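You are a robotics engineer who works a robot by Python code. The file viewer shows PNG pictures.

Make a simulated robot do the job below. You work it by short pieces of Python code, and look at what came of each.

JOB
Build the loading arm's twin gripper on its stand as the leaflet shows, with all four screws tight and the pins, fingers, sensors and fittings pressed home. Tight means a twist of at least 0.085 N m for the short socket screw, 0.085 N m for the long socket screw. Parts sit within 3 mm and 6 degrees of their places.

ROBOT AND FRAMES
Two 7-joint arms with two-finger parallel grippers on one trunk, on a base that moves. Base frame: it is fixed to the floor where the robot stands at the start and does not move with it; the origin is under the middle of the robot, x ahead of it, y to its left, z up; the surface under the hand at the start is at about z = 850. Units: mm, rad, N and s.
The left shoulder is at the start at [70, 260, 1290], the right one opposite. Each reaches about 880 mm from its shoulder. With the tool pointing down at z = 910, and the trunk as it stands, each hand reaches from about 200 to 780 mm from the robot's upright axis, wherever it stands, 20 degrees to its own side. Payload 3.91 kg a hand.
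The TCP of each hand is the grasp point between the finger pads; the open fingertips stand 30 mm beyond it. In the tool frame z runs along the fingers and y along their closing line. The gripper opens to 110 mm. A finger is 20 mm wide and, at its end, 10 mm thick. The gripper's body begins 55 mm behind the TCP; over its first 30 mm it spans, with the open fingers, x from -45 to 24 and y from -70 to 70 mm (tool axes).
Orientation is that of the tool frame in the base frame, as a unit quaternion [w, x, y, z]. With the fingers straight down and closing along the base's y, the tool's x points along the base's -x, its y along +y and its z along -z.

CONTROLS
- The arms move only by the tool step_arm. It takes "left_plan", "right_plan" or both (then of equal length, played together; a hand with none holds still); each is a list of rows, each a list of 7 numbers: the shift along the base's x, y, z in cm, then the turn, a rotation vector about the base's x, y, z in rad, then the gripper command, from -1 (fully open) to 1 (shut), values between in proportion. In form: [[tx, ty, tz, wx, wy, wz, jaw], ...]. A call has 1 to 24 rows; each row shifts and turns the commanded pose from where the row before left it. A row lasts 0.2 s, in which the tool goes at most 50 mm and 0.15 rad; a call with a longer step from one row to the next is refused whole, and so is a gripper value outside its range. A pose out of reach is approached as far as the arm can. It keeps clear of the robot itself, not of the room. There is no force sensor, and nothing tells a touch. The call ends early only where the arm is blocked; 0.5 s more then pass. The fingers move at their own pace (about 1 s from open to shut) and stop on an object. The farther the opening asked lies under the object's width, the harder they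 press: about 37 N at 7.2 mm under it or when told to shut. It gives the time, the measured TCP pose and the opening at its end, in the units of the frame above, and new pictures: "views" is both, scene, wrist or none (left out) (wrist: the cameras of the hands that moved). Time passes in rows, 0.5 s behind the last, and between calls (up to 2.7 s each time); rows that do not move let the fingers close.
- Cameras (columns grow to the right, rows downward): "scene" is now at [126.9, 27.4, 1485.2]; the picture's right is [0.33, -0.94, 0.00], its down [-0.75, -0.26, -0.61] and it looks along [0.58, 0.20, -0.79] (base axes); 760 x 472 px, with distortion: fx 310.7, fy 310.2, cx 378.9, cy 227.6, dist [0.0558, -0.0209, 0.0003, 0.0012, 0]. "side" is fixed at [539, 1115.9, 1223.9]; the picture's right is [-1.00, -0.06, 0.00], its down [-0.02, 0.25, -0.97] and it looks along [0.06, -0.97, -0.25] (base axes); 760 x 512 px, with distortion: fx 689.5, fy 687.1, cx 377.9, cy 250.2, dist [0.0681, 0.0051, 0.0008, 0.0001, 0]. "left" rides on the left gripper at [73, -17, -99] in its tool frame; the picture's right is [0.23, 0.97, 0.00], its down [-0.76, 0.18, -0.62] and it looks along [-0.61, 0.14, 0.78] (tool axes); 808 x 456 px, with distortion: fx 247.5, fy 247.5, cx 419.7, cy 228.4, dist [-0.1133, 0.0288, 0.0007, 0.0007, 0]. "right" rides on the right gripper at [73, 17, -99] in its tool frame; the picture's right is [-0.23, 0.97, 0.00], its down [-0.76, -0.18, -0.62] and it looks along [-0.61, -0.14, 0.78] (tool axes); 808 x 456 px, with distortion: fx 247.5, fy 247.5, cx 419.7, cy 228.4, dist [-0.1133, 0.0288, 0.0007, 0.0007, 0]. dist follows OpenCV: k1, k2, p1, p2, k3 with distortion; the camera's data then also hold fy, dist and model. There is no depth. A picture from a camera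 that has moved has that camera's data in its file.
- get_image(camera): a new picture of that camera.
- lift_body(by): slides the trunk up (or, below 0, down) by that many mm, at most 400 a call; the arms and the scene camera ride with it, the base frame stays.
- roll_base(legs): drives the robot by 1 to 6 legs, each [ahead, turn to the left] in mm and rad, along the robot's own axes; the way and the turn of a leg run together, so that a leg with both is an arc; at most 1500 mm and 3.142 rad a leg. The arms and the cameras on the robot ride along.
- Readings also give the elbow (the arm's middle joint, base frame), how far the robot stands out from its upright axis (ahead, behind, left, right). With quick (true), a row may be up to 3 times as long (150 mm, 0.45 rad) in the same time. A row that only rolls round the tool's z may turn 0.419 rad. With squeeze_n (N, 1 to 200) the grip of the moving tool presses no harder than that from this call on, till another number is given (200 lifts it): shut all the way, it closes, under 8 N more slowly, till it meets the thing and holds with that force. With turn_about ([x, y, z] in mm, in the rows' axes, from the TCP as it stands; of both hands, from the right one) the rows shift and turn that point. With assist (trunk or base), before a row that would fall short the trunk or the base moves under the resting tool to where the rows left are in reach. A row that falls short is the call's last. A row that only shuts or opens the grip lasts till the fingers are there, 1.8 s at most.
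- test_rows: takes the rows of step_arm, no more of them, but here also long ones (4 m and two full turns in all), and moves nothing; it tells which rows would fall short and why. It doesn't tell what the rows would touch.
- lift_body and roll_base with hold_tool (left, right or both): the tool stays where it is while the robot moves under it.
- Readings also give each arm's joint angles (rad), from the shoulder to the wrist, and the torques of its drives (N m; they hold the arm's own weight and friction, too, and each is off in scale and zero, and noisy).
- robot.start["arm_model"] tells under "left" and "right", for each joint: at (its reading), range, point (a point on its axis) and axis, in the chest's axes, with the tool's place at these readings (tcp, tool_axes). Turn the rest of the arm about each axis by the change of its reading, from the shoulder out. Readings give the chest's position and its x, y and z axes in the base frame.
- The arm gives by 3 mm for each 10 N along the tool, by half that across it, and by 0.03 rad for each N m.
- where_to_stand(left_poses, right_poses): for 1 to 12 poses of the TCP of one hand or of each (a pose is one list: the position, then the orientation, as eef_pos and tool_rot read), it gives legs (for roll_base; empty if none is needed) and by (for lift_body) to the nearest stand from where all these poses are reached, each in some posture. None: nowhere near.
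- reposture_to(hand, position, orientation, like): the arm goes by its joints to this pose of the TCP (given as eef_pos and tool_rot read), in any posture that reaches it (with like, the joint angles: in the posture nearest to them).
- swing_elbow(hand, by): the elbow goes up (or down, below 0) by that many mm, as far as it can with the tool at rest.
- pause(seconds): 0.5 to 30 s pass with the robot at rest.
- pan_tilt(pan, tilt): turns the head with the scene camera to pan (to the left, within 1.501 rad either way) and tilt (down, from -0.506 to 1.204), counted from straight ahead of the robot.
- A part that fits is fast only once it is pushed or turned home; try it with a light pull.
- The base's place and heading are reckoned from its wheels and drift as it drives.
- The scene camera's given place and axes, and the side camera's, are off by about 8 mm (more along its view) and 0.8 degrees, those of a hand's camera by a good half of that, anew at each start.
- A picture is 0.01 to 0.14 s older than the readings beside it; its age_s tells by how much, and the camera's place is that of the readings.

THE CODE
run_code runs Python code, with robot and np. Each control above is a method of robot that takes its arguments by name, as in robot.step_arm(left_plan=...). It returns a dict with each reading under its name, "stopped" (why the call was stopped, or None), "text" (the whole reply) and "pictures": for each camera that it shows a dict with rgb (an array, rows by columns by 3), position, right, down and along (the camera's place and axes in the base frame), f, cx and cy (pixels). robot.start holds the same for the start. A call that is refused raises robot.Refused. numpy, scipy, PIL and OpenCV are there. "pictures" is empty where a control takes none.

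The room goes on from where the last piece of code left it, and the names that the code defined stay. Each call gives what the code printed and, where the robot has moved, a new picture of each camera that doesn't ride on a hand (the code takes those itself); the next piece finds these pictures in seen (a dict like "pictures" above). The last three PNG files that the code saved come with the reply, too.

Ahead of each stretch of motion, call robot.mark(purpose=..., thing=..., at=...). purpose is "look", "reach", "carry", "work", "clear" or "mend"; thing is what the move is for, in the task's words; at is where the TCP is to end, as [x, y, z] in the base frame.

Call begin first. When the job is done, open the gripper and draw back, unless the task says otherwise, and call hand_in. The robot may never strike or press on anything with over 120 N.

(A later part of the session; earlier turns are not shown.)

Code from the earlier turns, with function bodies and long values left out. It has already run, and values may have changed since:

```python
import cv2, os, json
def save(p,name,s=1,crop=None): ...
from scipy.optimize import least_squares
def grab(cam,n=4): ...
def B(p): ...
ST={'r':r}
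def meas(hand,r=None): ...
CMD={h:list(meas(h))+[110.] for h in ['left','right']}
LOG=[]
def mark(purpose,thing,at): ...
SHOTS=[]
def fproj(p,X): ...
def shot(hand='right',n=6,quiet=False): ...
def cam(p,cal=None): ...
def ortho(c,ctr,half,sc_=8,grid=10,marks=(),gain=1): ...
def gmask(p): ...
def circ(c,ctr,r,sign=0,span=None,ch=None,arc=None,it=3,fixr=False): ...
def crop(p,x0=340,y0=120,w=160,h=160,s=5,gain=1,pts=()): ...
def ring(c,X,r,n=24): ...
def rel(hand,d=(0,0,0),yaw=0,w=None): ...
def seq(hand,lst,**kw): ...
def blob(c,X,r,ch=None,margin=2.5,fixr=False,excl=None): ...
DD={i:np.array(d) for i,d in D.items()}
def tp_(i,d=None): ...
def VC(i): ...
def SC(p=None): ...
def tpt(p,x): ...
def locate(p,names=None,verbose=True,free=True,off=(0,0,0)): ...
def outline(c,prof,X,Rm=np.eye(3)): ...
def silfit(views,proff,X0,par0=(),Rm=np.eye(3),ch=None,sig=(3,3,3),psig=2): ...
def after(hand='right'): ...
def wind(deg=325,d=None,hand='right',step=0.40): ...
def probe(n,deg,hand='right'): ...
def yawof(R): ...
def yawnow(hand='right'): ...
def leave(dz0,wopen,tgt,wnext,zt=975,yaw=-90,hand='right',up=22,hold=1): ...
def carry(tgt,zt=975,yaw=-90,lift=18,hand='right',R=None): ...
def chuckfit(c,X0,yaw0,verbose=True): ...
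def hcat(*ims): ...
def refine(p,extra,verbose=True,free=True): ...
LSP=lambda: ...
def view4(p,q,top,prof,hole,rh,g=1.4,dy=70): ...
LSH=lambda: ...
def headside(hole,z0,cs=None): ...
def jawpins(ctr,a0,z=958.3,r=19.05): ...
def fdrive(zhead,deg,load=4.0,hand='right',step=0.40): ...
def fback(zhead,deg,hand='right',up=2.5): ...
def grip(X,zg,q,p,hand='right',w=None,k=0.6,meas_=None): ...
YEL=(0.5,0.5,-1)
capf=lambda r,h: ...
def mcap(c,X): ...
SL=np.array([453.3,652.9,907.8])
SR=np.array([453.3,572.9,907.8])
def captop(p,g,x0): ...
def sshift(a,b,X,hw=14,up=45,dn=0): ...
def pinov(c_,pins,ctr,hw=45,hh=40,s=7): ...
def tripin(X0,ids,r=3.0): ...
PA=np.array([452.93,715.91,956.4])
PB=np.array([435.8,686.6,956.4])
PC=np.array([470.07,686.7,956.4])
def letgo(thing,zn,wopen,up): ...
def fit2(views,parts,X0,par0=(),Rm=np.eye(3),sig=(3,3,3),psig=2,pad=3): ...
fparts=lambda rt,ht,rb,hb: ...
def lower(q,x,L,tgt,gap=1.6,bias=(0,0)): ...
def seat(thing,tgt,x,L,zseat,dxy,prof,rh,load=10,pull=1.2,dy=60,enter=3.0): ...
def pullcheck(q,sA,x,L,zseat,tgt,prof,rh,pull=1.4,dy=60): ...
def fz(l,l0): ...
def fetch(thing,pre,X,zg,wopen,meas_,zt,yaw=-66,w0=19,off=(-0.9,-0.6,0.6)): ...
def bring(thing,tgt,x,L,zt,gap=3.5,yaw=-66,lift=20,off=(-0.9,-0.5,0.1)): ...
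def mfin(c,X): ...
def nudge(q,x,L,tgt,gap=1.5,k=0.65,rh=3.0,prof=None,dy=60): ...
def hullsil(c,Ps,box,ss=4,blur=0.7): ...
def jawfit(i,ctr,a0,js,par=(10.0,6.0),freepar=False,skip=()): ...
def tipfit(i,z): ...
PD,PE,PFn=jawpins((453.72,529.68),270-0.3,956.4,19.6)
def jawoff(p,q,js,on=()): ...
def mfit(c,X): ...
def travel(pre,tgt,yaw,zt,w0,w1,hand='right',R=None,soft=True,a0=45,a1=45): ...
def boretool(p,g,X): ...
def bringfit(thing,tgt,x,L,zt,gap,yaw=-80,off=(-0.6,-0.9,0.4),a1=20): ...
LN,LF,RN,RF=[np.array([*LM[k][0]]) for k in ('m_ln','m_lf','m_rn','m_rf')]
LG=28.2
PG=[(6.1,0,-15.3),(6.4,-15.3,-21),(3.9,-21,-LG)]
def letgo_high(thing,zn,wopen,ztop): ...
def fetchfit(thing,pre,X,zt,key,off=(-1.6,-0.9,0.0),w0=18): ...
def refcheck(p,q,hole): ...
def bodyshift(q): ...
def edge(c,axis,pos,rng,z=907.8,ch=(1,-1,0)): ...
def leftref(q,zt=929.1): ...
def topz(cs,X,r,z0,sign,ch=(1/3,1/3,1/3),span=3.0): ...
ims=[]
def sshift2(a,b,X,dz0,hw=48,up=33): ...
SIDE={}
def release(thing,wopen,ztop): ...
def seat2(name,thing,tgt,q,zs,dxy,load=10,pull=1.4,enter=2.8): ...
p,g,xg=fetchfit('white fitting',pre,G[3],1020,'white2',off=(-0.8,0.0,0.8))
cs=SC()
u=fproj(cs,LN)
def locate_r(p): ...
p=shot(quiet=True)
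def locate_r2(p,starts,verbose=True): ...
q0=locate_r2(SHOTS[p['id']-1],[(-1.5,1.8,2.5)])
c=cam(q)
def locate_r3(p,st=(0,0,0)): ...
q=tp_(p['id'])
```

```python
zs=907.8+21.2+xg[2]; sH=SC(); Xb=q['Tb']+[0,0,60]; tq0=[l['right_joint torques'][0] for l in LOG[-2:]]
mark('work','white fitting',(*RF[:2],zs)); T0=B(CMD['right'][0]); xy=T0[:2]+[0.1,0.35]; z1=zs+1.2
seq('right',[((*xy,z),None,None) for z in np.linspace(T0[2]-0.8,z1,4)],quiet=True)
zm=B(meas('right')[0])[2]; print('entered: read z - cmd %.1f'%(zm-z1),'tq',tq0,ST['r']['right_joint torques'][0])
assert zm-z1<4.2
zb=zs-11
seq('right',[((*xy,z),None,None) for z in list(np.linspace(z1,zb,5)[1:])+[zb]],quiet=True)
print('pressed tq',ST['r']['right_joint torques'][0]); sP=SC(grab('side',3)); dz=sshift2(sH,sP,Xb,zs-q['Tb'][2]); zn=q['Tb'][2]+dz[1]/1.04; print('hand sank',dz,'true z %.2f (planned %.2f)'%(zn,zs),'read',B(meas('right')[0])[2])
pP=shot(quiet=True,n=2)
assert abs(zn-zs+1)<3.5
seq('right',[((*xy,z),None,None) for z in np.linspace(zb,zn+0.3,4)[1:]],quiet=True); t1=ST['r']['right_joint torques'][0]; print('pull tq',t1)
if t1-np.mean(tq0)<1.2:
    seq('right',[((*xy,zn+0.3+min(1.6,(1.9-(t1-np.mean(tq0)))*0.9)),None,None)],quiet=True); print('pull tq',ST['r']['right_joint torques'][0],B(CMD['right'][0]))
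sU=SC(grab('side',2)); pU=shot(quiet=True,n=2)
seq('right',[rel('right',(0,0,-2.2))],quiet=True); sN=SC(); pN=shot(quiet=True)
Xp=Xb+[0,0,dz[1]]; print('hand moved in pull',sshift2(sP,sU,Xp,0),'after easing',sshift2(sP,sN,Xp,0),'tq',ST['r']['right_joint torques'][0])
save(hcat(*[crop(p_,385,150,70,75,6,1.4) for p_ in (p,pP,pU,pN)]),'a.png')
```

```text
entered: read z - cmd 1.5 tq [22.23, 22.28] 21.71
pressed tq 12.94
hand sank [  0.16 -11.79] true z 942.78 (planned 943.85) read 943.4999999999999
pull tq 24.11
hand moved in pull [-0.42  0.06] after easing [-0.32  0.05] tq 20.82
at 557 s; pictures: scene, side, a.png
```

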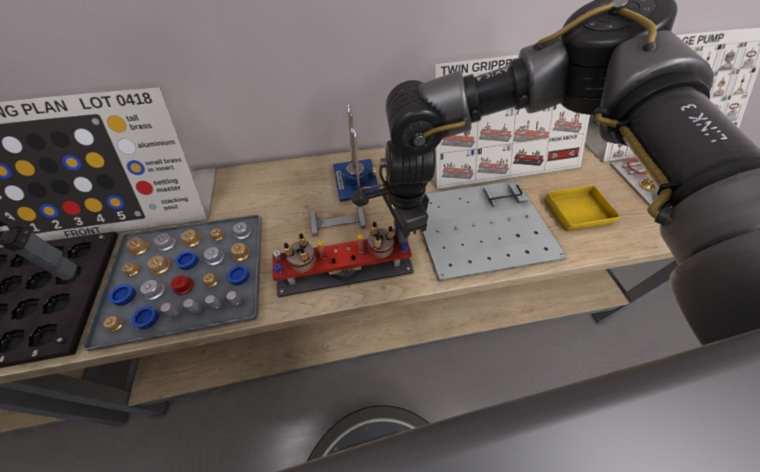

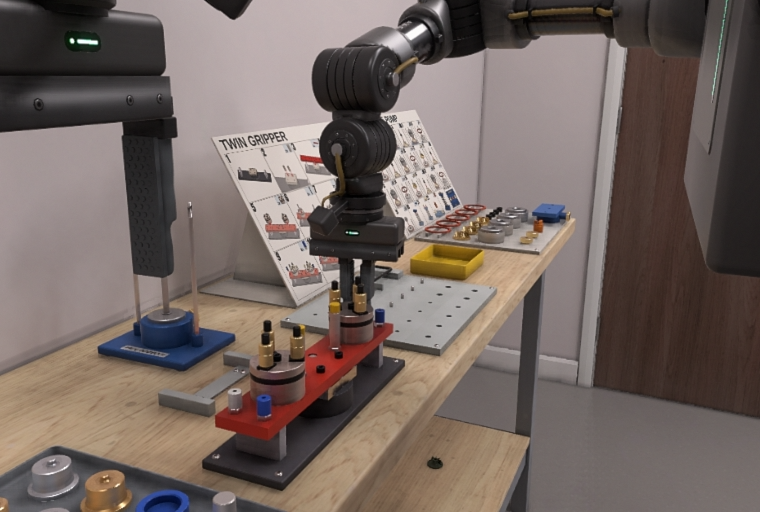

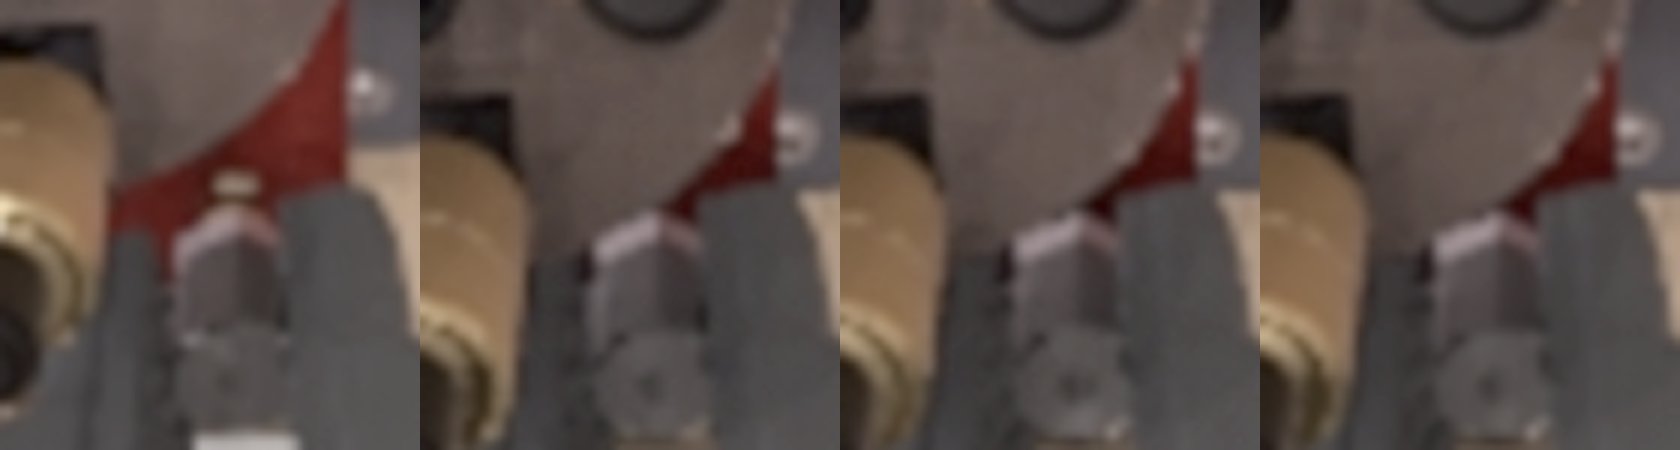

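```python
pre=release('white fitting',18,1015); print('w',ST['r']['right_width'])
pO=shot(quiet=True); save(hcat(*[crop(p_,385,150,70,75,8,1.4) for p_ in (pN,pO)]),'c.png')
print([(s['id'],s['hand'][0],s['Tb'].round(1).tolist(),round(yawof(s['R'])),s['w'],round(B(s['cmd'][0])[2],1)) for s in SHOTS[5:32]])
cs=SC(grab('side',12)); Pl=np.array([468.3,626.9,907.8]); Pr=np.array([468.3,598.9,907.8])
u=fproj(cs,(Pl+Pr)/2); save(hcat(crop(cs,int(u[0])-20,int(u[1])-16,44,34,16,1.3),crop(cs,int(u[0])-20,int(u[1])-16,44,34,16,1.3,[ring(cs,X,4.9) for X in (Pl,Pr)])),'a.png')
ims=[]
for i in (101,118,119,144,156):
    c_=VC(i); ims.append(ortho(c_,(468.3,612.9,907.8),(10,24),12,grid=0,marks=[(*Pl[:2],4.9),(*Pr[:2],4.9)],gain=1.3))
save(np.vstack(ims),'b.png')
```

```text
w 18.3
Traceback (most recent call last):
  File "code168", line 3, in <module>
    print([(s['id'],s['hand'][0],s['Tb'].round(1).tolist(),round(yawof(s['R'])),s['w'],round(B(s['cmd'][0])[2],1)) for s in SHOTS[5:32]])
                                                                                               ~^^^^^^^
KeyError: 'cmd'
at 558 s; pictures: scene, side, c.png
```

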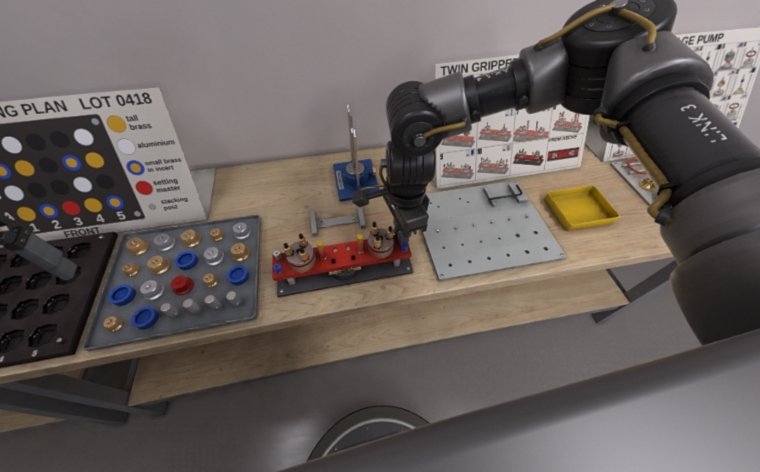

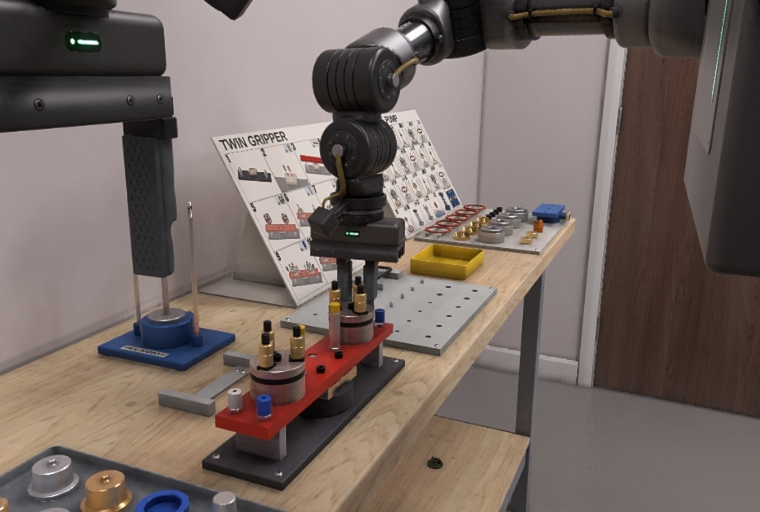

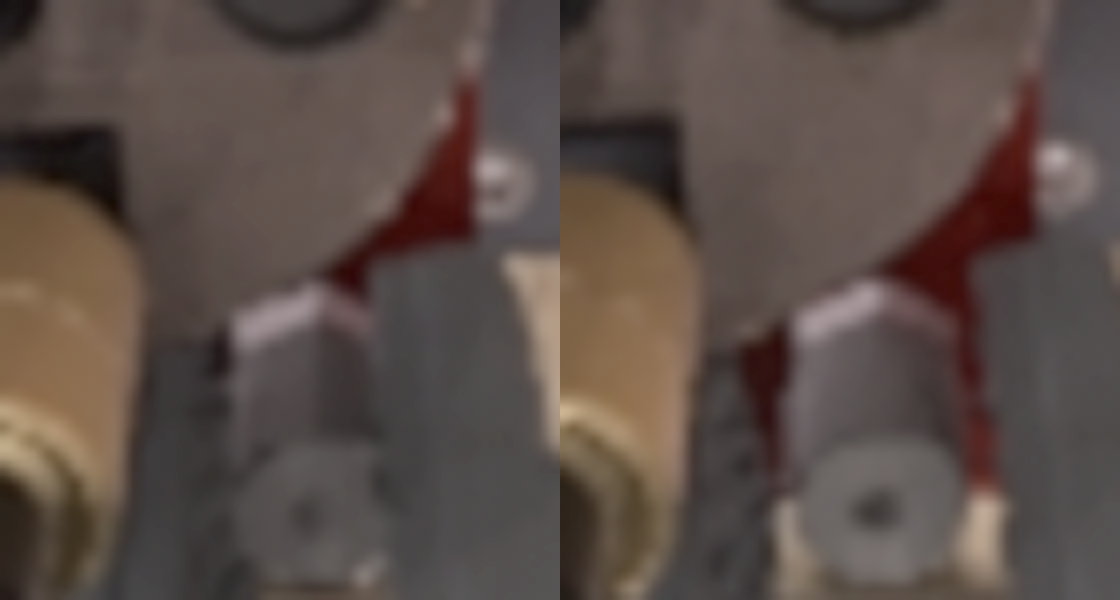

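```python
print([(s['id'],s['hand'][0],s['Tb'].round(1).tolist(),round(yawof(s['R'])),s['w'],round(B(s['cmd'][0])[2],1) if 'cmd' in s else None) for s in SHOTS[5:32]])
cs=SC(grab('side',12)); Pl=np.array([468.3,626.9,907.8]); Pr=np.array([468.3,598.9,907.8])
u=fproj(cs,(Pl+Pr)/2); save(hcat(crop(cs,int(u[0])-20,int(u[1])-16,44,34,16,1.3),crop(cs,int(u[0])-20,int(u[1])-16,44,34,16,1.3,[ring(cs,X,4.9) for X in (Pl,Pr)])),'a.png')
ims=[]
for i in (101,118,119,144,156):
    c_=VC(i); ims.append(ortho(c_,(468.3,612.9,907.8),(10,24),12,grid=0,marks=[(*Pl[:2],4.9),(*Pr[:2],4.9)],gain=1.3))
save(np.vstack(ims),'b.png')
```

```text
[(5, 'r', [454.4, 192.7, 898.9], -90, 22.1, np.float64(897.0)), (6, 'r', [453.8, 193.1, 896.0], -90, 8.6, np.float64(894.5)), (7, 'r', [452.1, 194.3, 918.6], -90, 8.5, np.float64(916.5)), (8, 'r', [471.9, 600.0, 958.5], -90, 8.5, np.float64(958.0)), (9, 'l', [363.1, 1013.4, 1144.1], 3, 110, None), (10, 'r', [468.8, 597.3, 939.8], -90, 8.5, np.float64(940.6)), (11, 'r', [468.1, 597.5, 932.7], -90, 8.5, np.float64(929.6)), (12, 'r', [467.8, 597.8, 927.5], -90, 8.5, np.float64(921.6)), (13, 'r', [468.6, 597.6, 924.1], -90, 8.6, np.float64(917.6)), (14, 'r', [468.5, 598.1, 926.9], -90, 8.5, np.float64(929.1)), (15, 'r', [466.7, 598.4, 937.2], -90, 0.0, np.float64(939.0)), (16, 'r', [466.8, 597.5, 936.3], -90, 0.0, np.float64(932.0)), (17, 'r', [467.3, 599.3, 935.3], -90, 0.0, np.float64(921.5)), (18, 'r', [453.9, 147.3, 922.3], -90, 20.4, np.float64(922.0)), (19, 'r', [454.4, 147.1, 898.2], -90, 8.7, np.float64(897.1)), (20, 'r', [468.1, 626.2, 945.4], -90, 8.6, np.float64(944.1)), (21, 'r', [467.8, 627.1, 927.8], -90, 8.6, np.float64(921.0)), (22, 'r', [467.8, 626.8, 928.8], -90, 8.6, np.float64(931.5)), (23, 'r', [587.5, 611.2, 927.8], -90, 78.2, np.float64(928.0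)), (24, 'r', [588.3, 614.1, 900.4], -90, 57.6, np.float64(899.2)), (25, 'r', [453.8, 612.9, 944.5], -90, 57.6, np.float64(944.6)), (26, 'r', [453.3, 615.0, 929.5], -90, 57.6, np.float64(925.6)), (27, 'r', [452.5, 378.0, 925.2], -90, 20.6, np.float64(925.0)), (28, 'r', [455.9, 377.8, 901.1], -90, 15.5, np.float64(901.4)), (29, 'r', [456.3, 377.8, 899.5], -90, 8.1, np.float64(901.7)), (30, 'r', [441.4, 591.9, 959.2], -90, 8.1, np.float64(959.6)), (31, 'r', [438.4, 590.8, 943.9], -90, 8.1, np.float64(940.6))]
at 558 s; pictures: a.png, b.png
```

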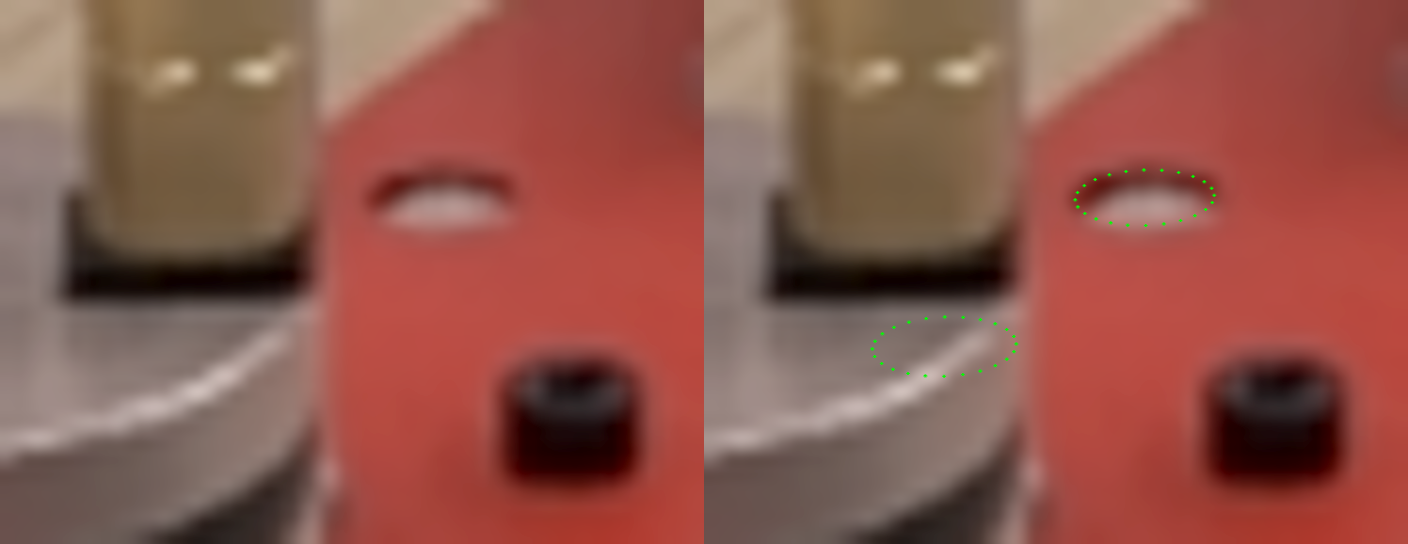

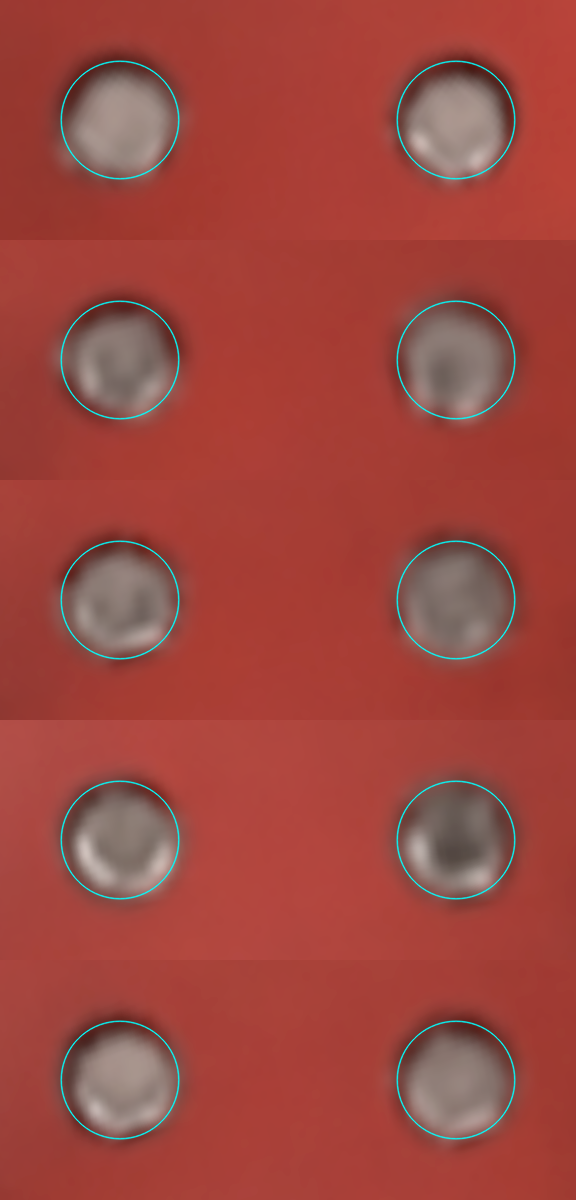

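```python
rows=[]; info=[]
for s_ in SHOTS[26:]:
    if s_['hand']!='right' or s_['id'] not in DD: continue
    c_=VC(s_['id']); m=gmask(s_); ok=True; ang=[]
    for X in (Pl,Pr):
        uv=ring(c_,X,6,8); d=X-c_['position']
        if d@c_['along']<0.5*np.linalg.norm(d) or uv.min()<5 or uv[:,0].max()>800 or uv[:,1].max()>450 or not all(m[int(b),int(a)] for a,b in uv) or np.linalg.norm(d)>260: ok=False; break
        ang.append(np.degrees(np.arctan2(np.linalg.norm(d[:2]),-d[2])))
    if ok and min(ang)>22: info.append((s_['id'],np.round(ang).tolist(),np.round(c_['position']).tolist()))
print(info)
sel=[i for i,a,_ in info]; sel=sel[::max(1,len(sel)//12)][:12]; print(sel)
ims=[ortho(VC(i),(468.3,612.9,907.8),(9,22),11,grid=0,gain=1.3) for i in sel]; ims+=[np.zeros_like(ims[0])]*12
save(np.vstack([hcat(*ims[k:k+3]) for k in (0,3,6,9)]),'a.png')
```

```text
[(26, [29.0, 38.0], [471.0, 694.0, 1030.0]), (42, [26.0, 22.0], [521.0, 588.0, 1041.0]), (44, [34.0, 26.0], [508.0, 548.0, 1040.0]), (45, [34.0, 26.0], [508.0, 548.0, 1040.0]), (66, [43.0, 48.0], [470.0, 774.0, 1067.0]), (77, [41.0, 37.0], [376.0, 505.0, 1085.0]), (79, [41.0, 37.0], [376.0, 505.0, 1084.0]), (80, [41.0, 37.0], [376.0, 505.0, 1084.0]), (81, [41.0, 37.0], [376.0, 505.0, 1082.0]), (82, [41.0, 37.0], [376.0, 504.0, 1082.0]), (83, [41.0, 37.0], [376.0, 505.0, 1081.0]), (84, [42.0, 38.0], [374.0, 505.0, 1081.0]), (94, [30.0, 33.0], [377.0, 669.0, 1085.0]), (95, [30.0, 33.0], [376.0, 669.0, 1084.0]), (96, [30.0, 33.0], [377.0, 669.0, 1083.0]), (97, [30.0, 34.0], [376.0, 670.0, 1083.0]), (98, [30.0, 34.0], [376.0, 669.0, 1082.0]), (99, [30.0, 34.0], [377.0, 670.0, 1081.0]), (100, [31.0, 34.0], [375.0, 669.0, 1081.0]), (103, [28.0, 31.0], [383.0, 657.0, 1078.0])]
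[26, 42, 44, 45, 66, 77, 79, 80, 81, 82, 83, 84]
at 558 s; pictures: a.png
```

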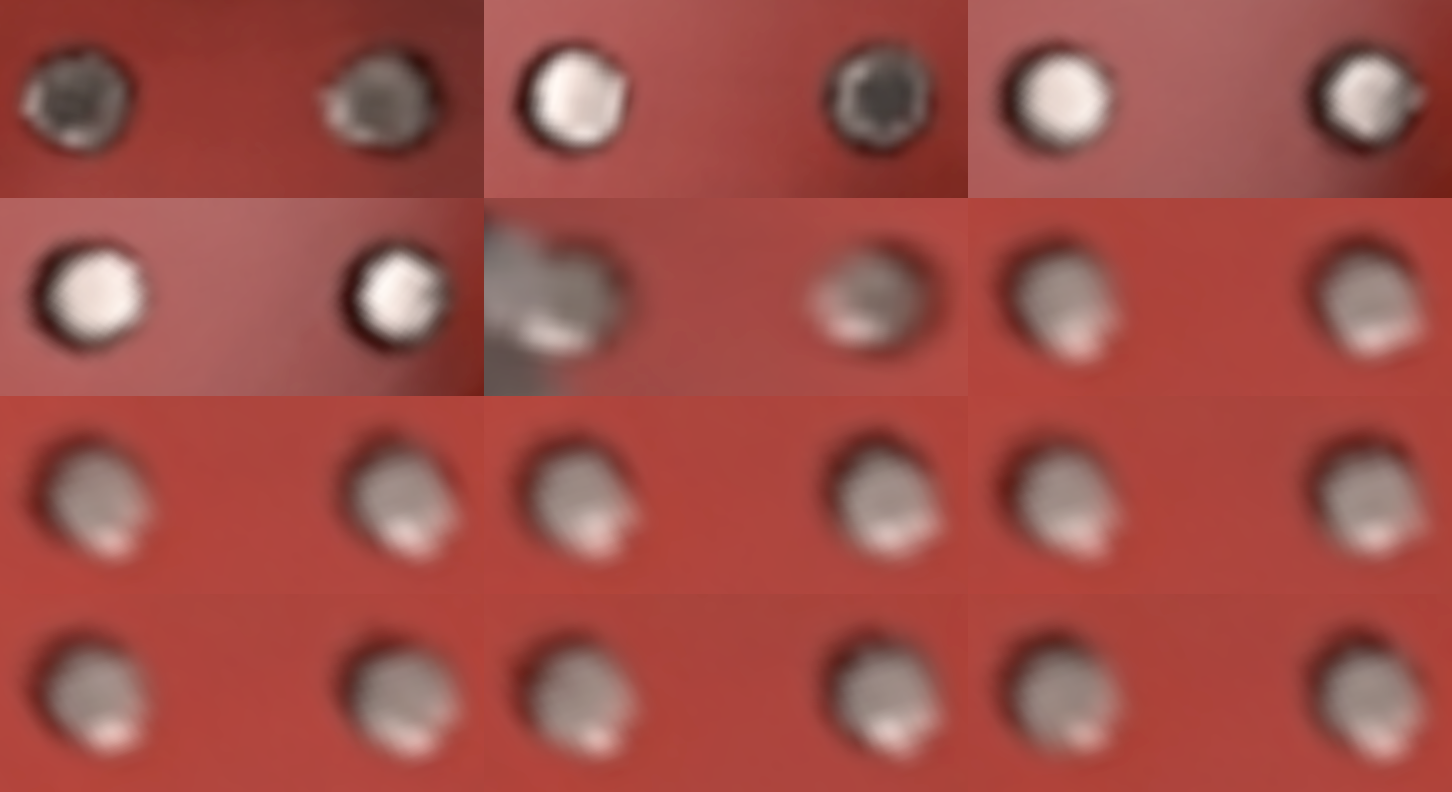

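```python
T1=B(CMD['right'][0]); mark('clear','white fitting',(*T1[:2],1030))
seq('right',[(T1+[0,0,h],None,18) for h in (7,21,45,72,90)])
p=shot(quiet=True); q=locate(p); c=cam(q)
for H in (RN,RF): print(circ(c,H+[0,0,21.2],1.6,sign=1,span=1.2,ch=(0,0,1))[0]-H)
save(crop(p,330,70,180,150,5,1.2),'a.png')
mark('clear','twin gripper',(385,360,1120))
T1=B(CMD['right'][0]); T2=np.array([385,360,1120.])
seq('right',[(T1+(T2-T1)*np.array([s,s,s**0.75]),None,110) for s in (0.08,0.25,0.47,0.69,0.87,0.97,1)])
cs=SC(grab('side',12)); save(cs,'b.png',5,(195,255,415,490))
sc=grab('scene',10); save(sc,'c.png',6,(255,205,435,310))
```

```text
right B=[ 469.29  480.39 1031.2 ] err=[-1.29 -0.08  0.32] rot=[ 5.2  -2.99  2.34] w=18.3 q=[ 1.83  0.38 -1.96  1.9  -1.22  0.14 -1.77]
no landmarks [ 469.96  480.62 1031.64]
[ 0.89  0.1  21.2 ]
[ 0.94  0.   21.2 ]
right B=[ 383.27  361.16 1119.7 ] err=[-1.73  1.16 -0.3 ] rot=[ 3.47 -1.99  3.87] w=109.7 q=[ 2.19  0.73 -2.06  2.34 -1.21  0.28 -1.71]
at 561 s; pictures: scene, side, a.png, b.png, c.png
```

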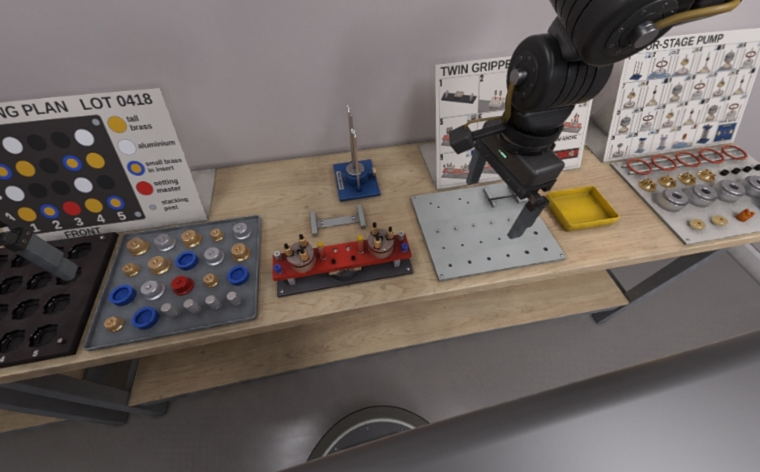

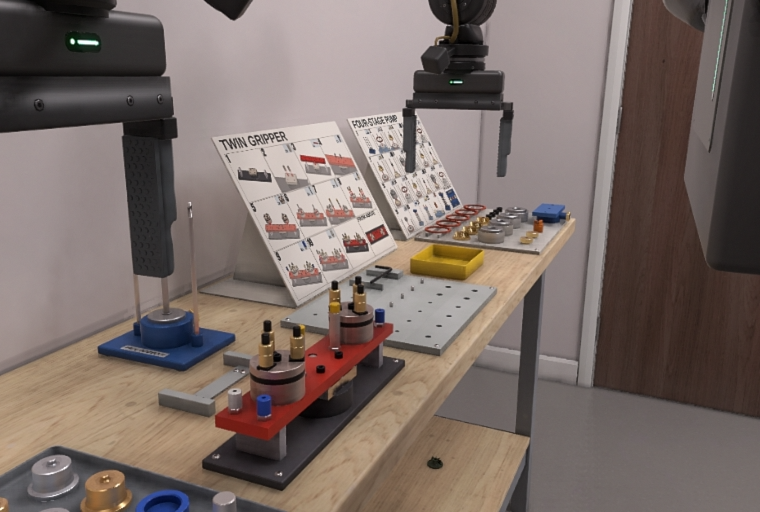

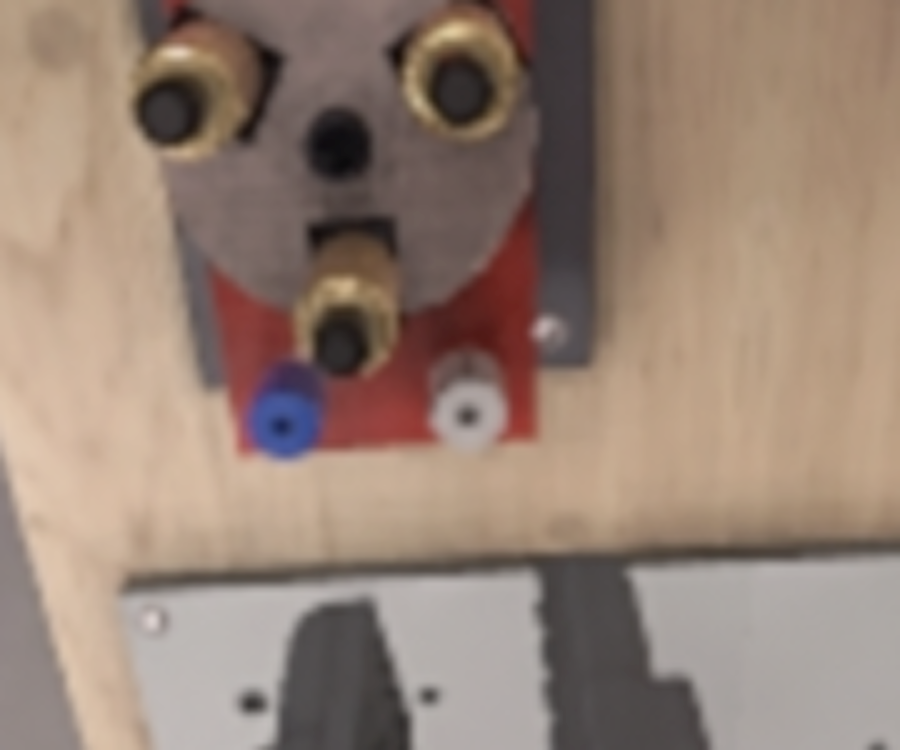

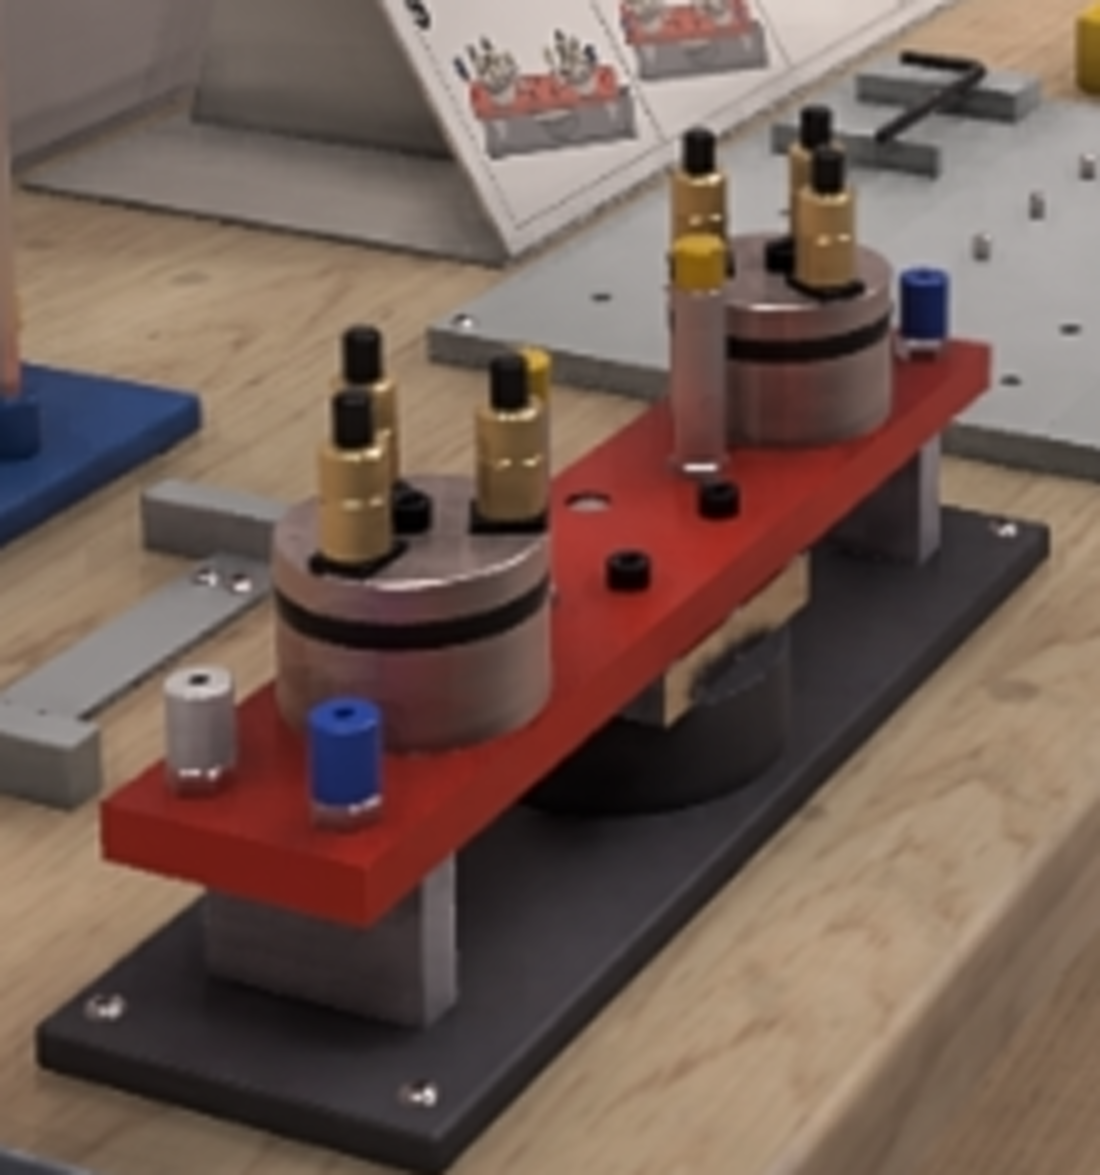

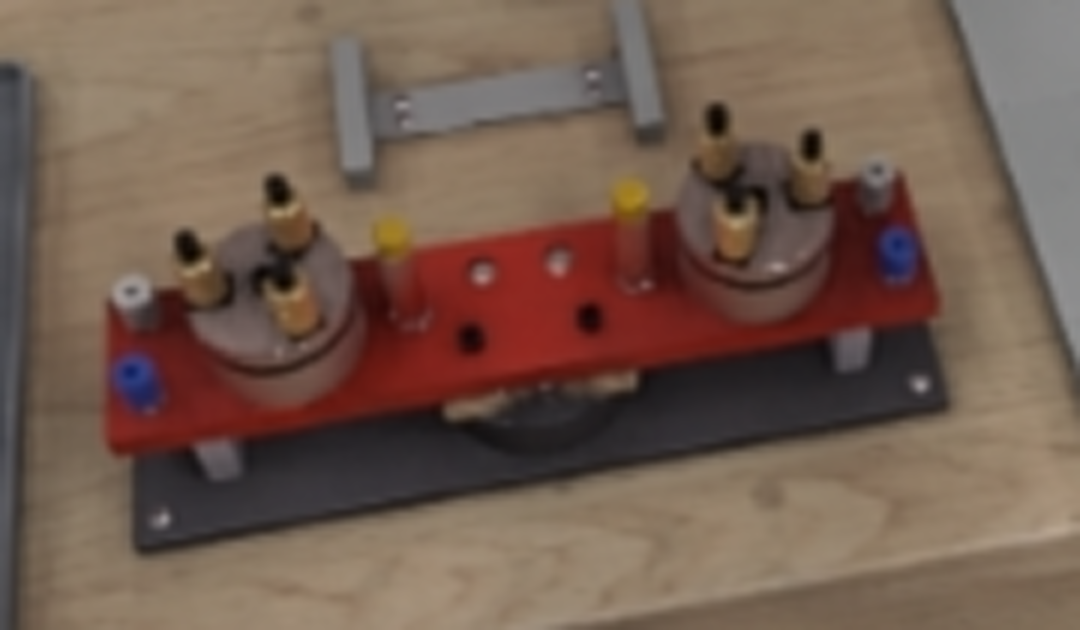

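```python
ims=[]
for X,dy,ys in ((PA,60,(420,548)),(PB,60,(431,547,795)),(PC,60,(432,553)),(PD,60,(476,570)),(PE,60,(467,570)),(PFn,60,(472,566,778)),(SL,90,(440,573)),(SR,90,(488,607))):
    u=fproj(cs,X); im=crop(cs,int(u[0])-30,int(u[1])-dy,60,74,11,1.3)[380:814,250:430].copy()
    for y in ys: cv2.line(im,(0,y-380),(45,y-380),(0,255,0),1); cv2.line(im,(135,y-380),(180,y-380),(0,255,0),1)
    ims.append(im)
save(hcat(*ims),'a.png')
print('A',sshift2(SIDE['A'][1],cs,PA+[0,0,8],0,hw=4,up=16))
print('white L',sshift2(SIDE['bl'][1],cs,LF+[0,0,0],0,hw=6,up=24))
for H in (LN,RN): print('blue',silfit([cs],lambda h:[(6.1,0,-h)],H+[0,0,21.3],(15.3,),ch=(-1,0,1),sig=(0.01,0.01,3))[0])
def pinfit(X,z0):
    return silfit([cs],lambda:[(5.5,0,-8.8)],np.r_[X[:2],z0],(),ch=YEL,sig=(0.01,0.01,3))[0]
print(pinfit(SR,963.3))
for i in (118,119): print(i,'left cap',blob(VC(i),SL+[0,0,55.6],5.6,ch=YEL))
```

```text
A [-0.08  0.09]
white L [ 0.37 -0.1 ]
blue [437.28 744.9  929.41]
blue [437.32 480.89 929.31]
[453.3 572.9 964.2]
118 left cap (array([453.41, 652.73, 963.4 ]), np.float64(5.906915581864651), np.float64(0.08191180740380595))
119 left cap (array([453.41, 652.8 , 963.4 ]), np.float64(5.8594588886635295), np.float64(0.06231116694404237))
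at 561 s; pictures: a.png
```

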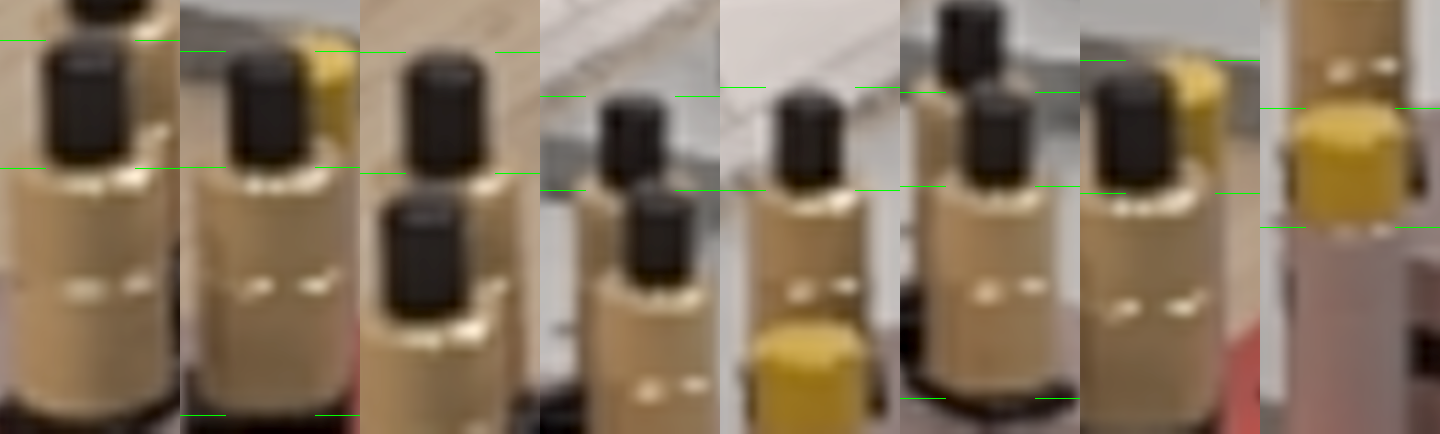

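Request:
hand_in()

```text
Handed in.
```

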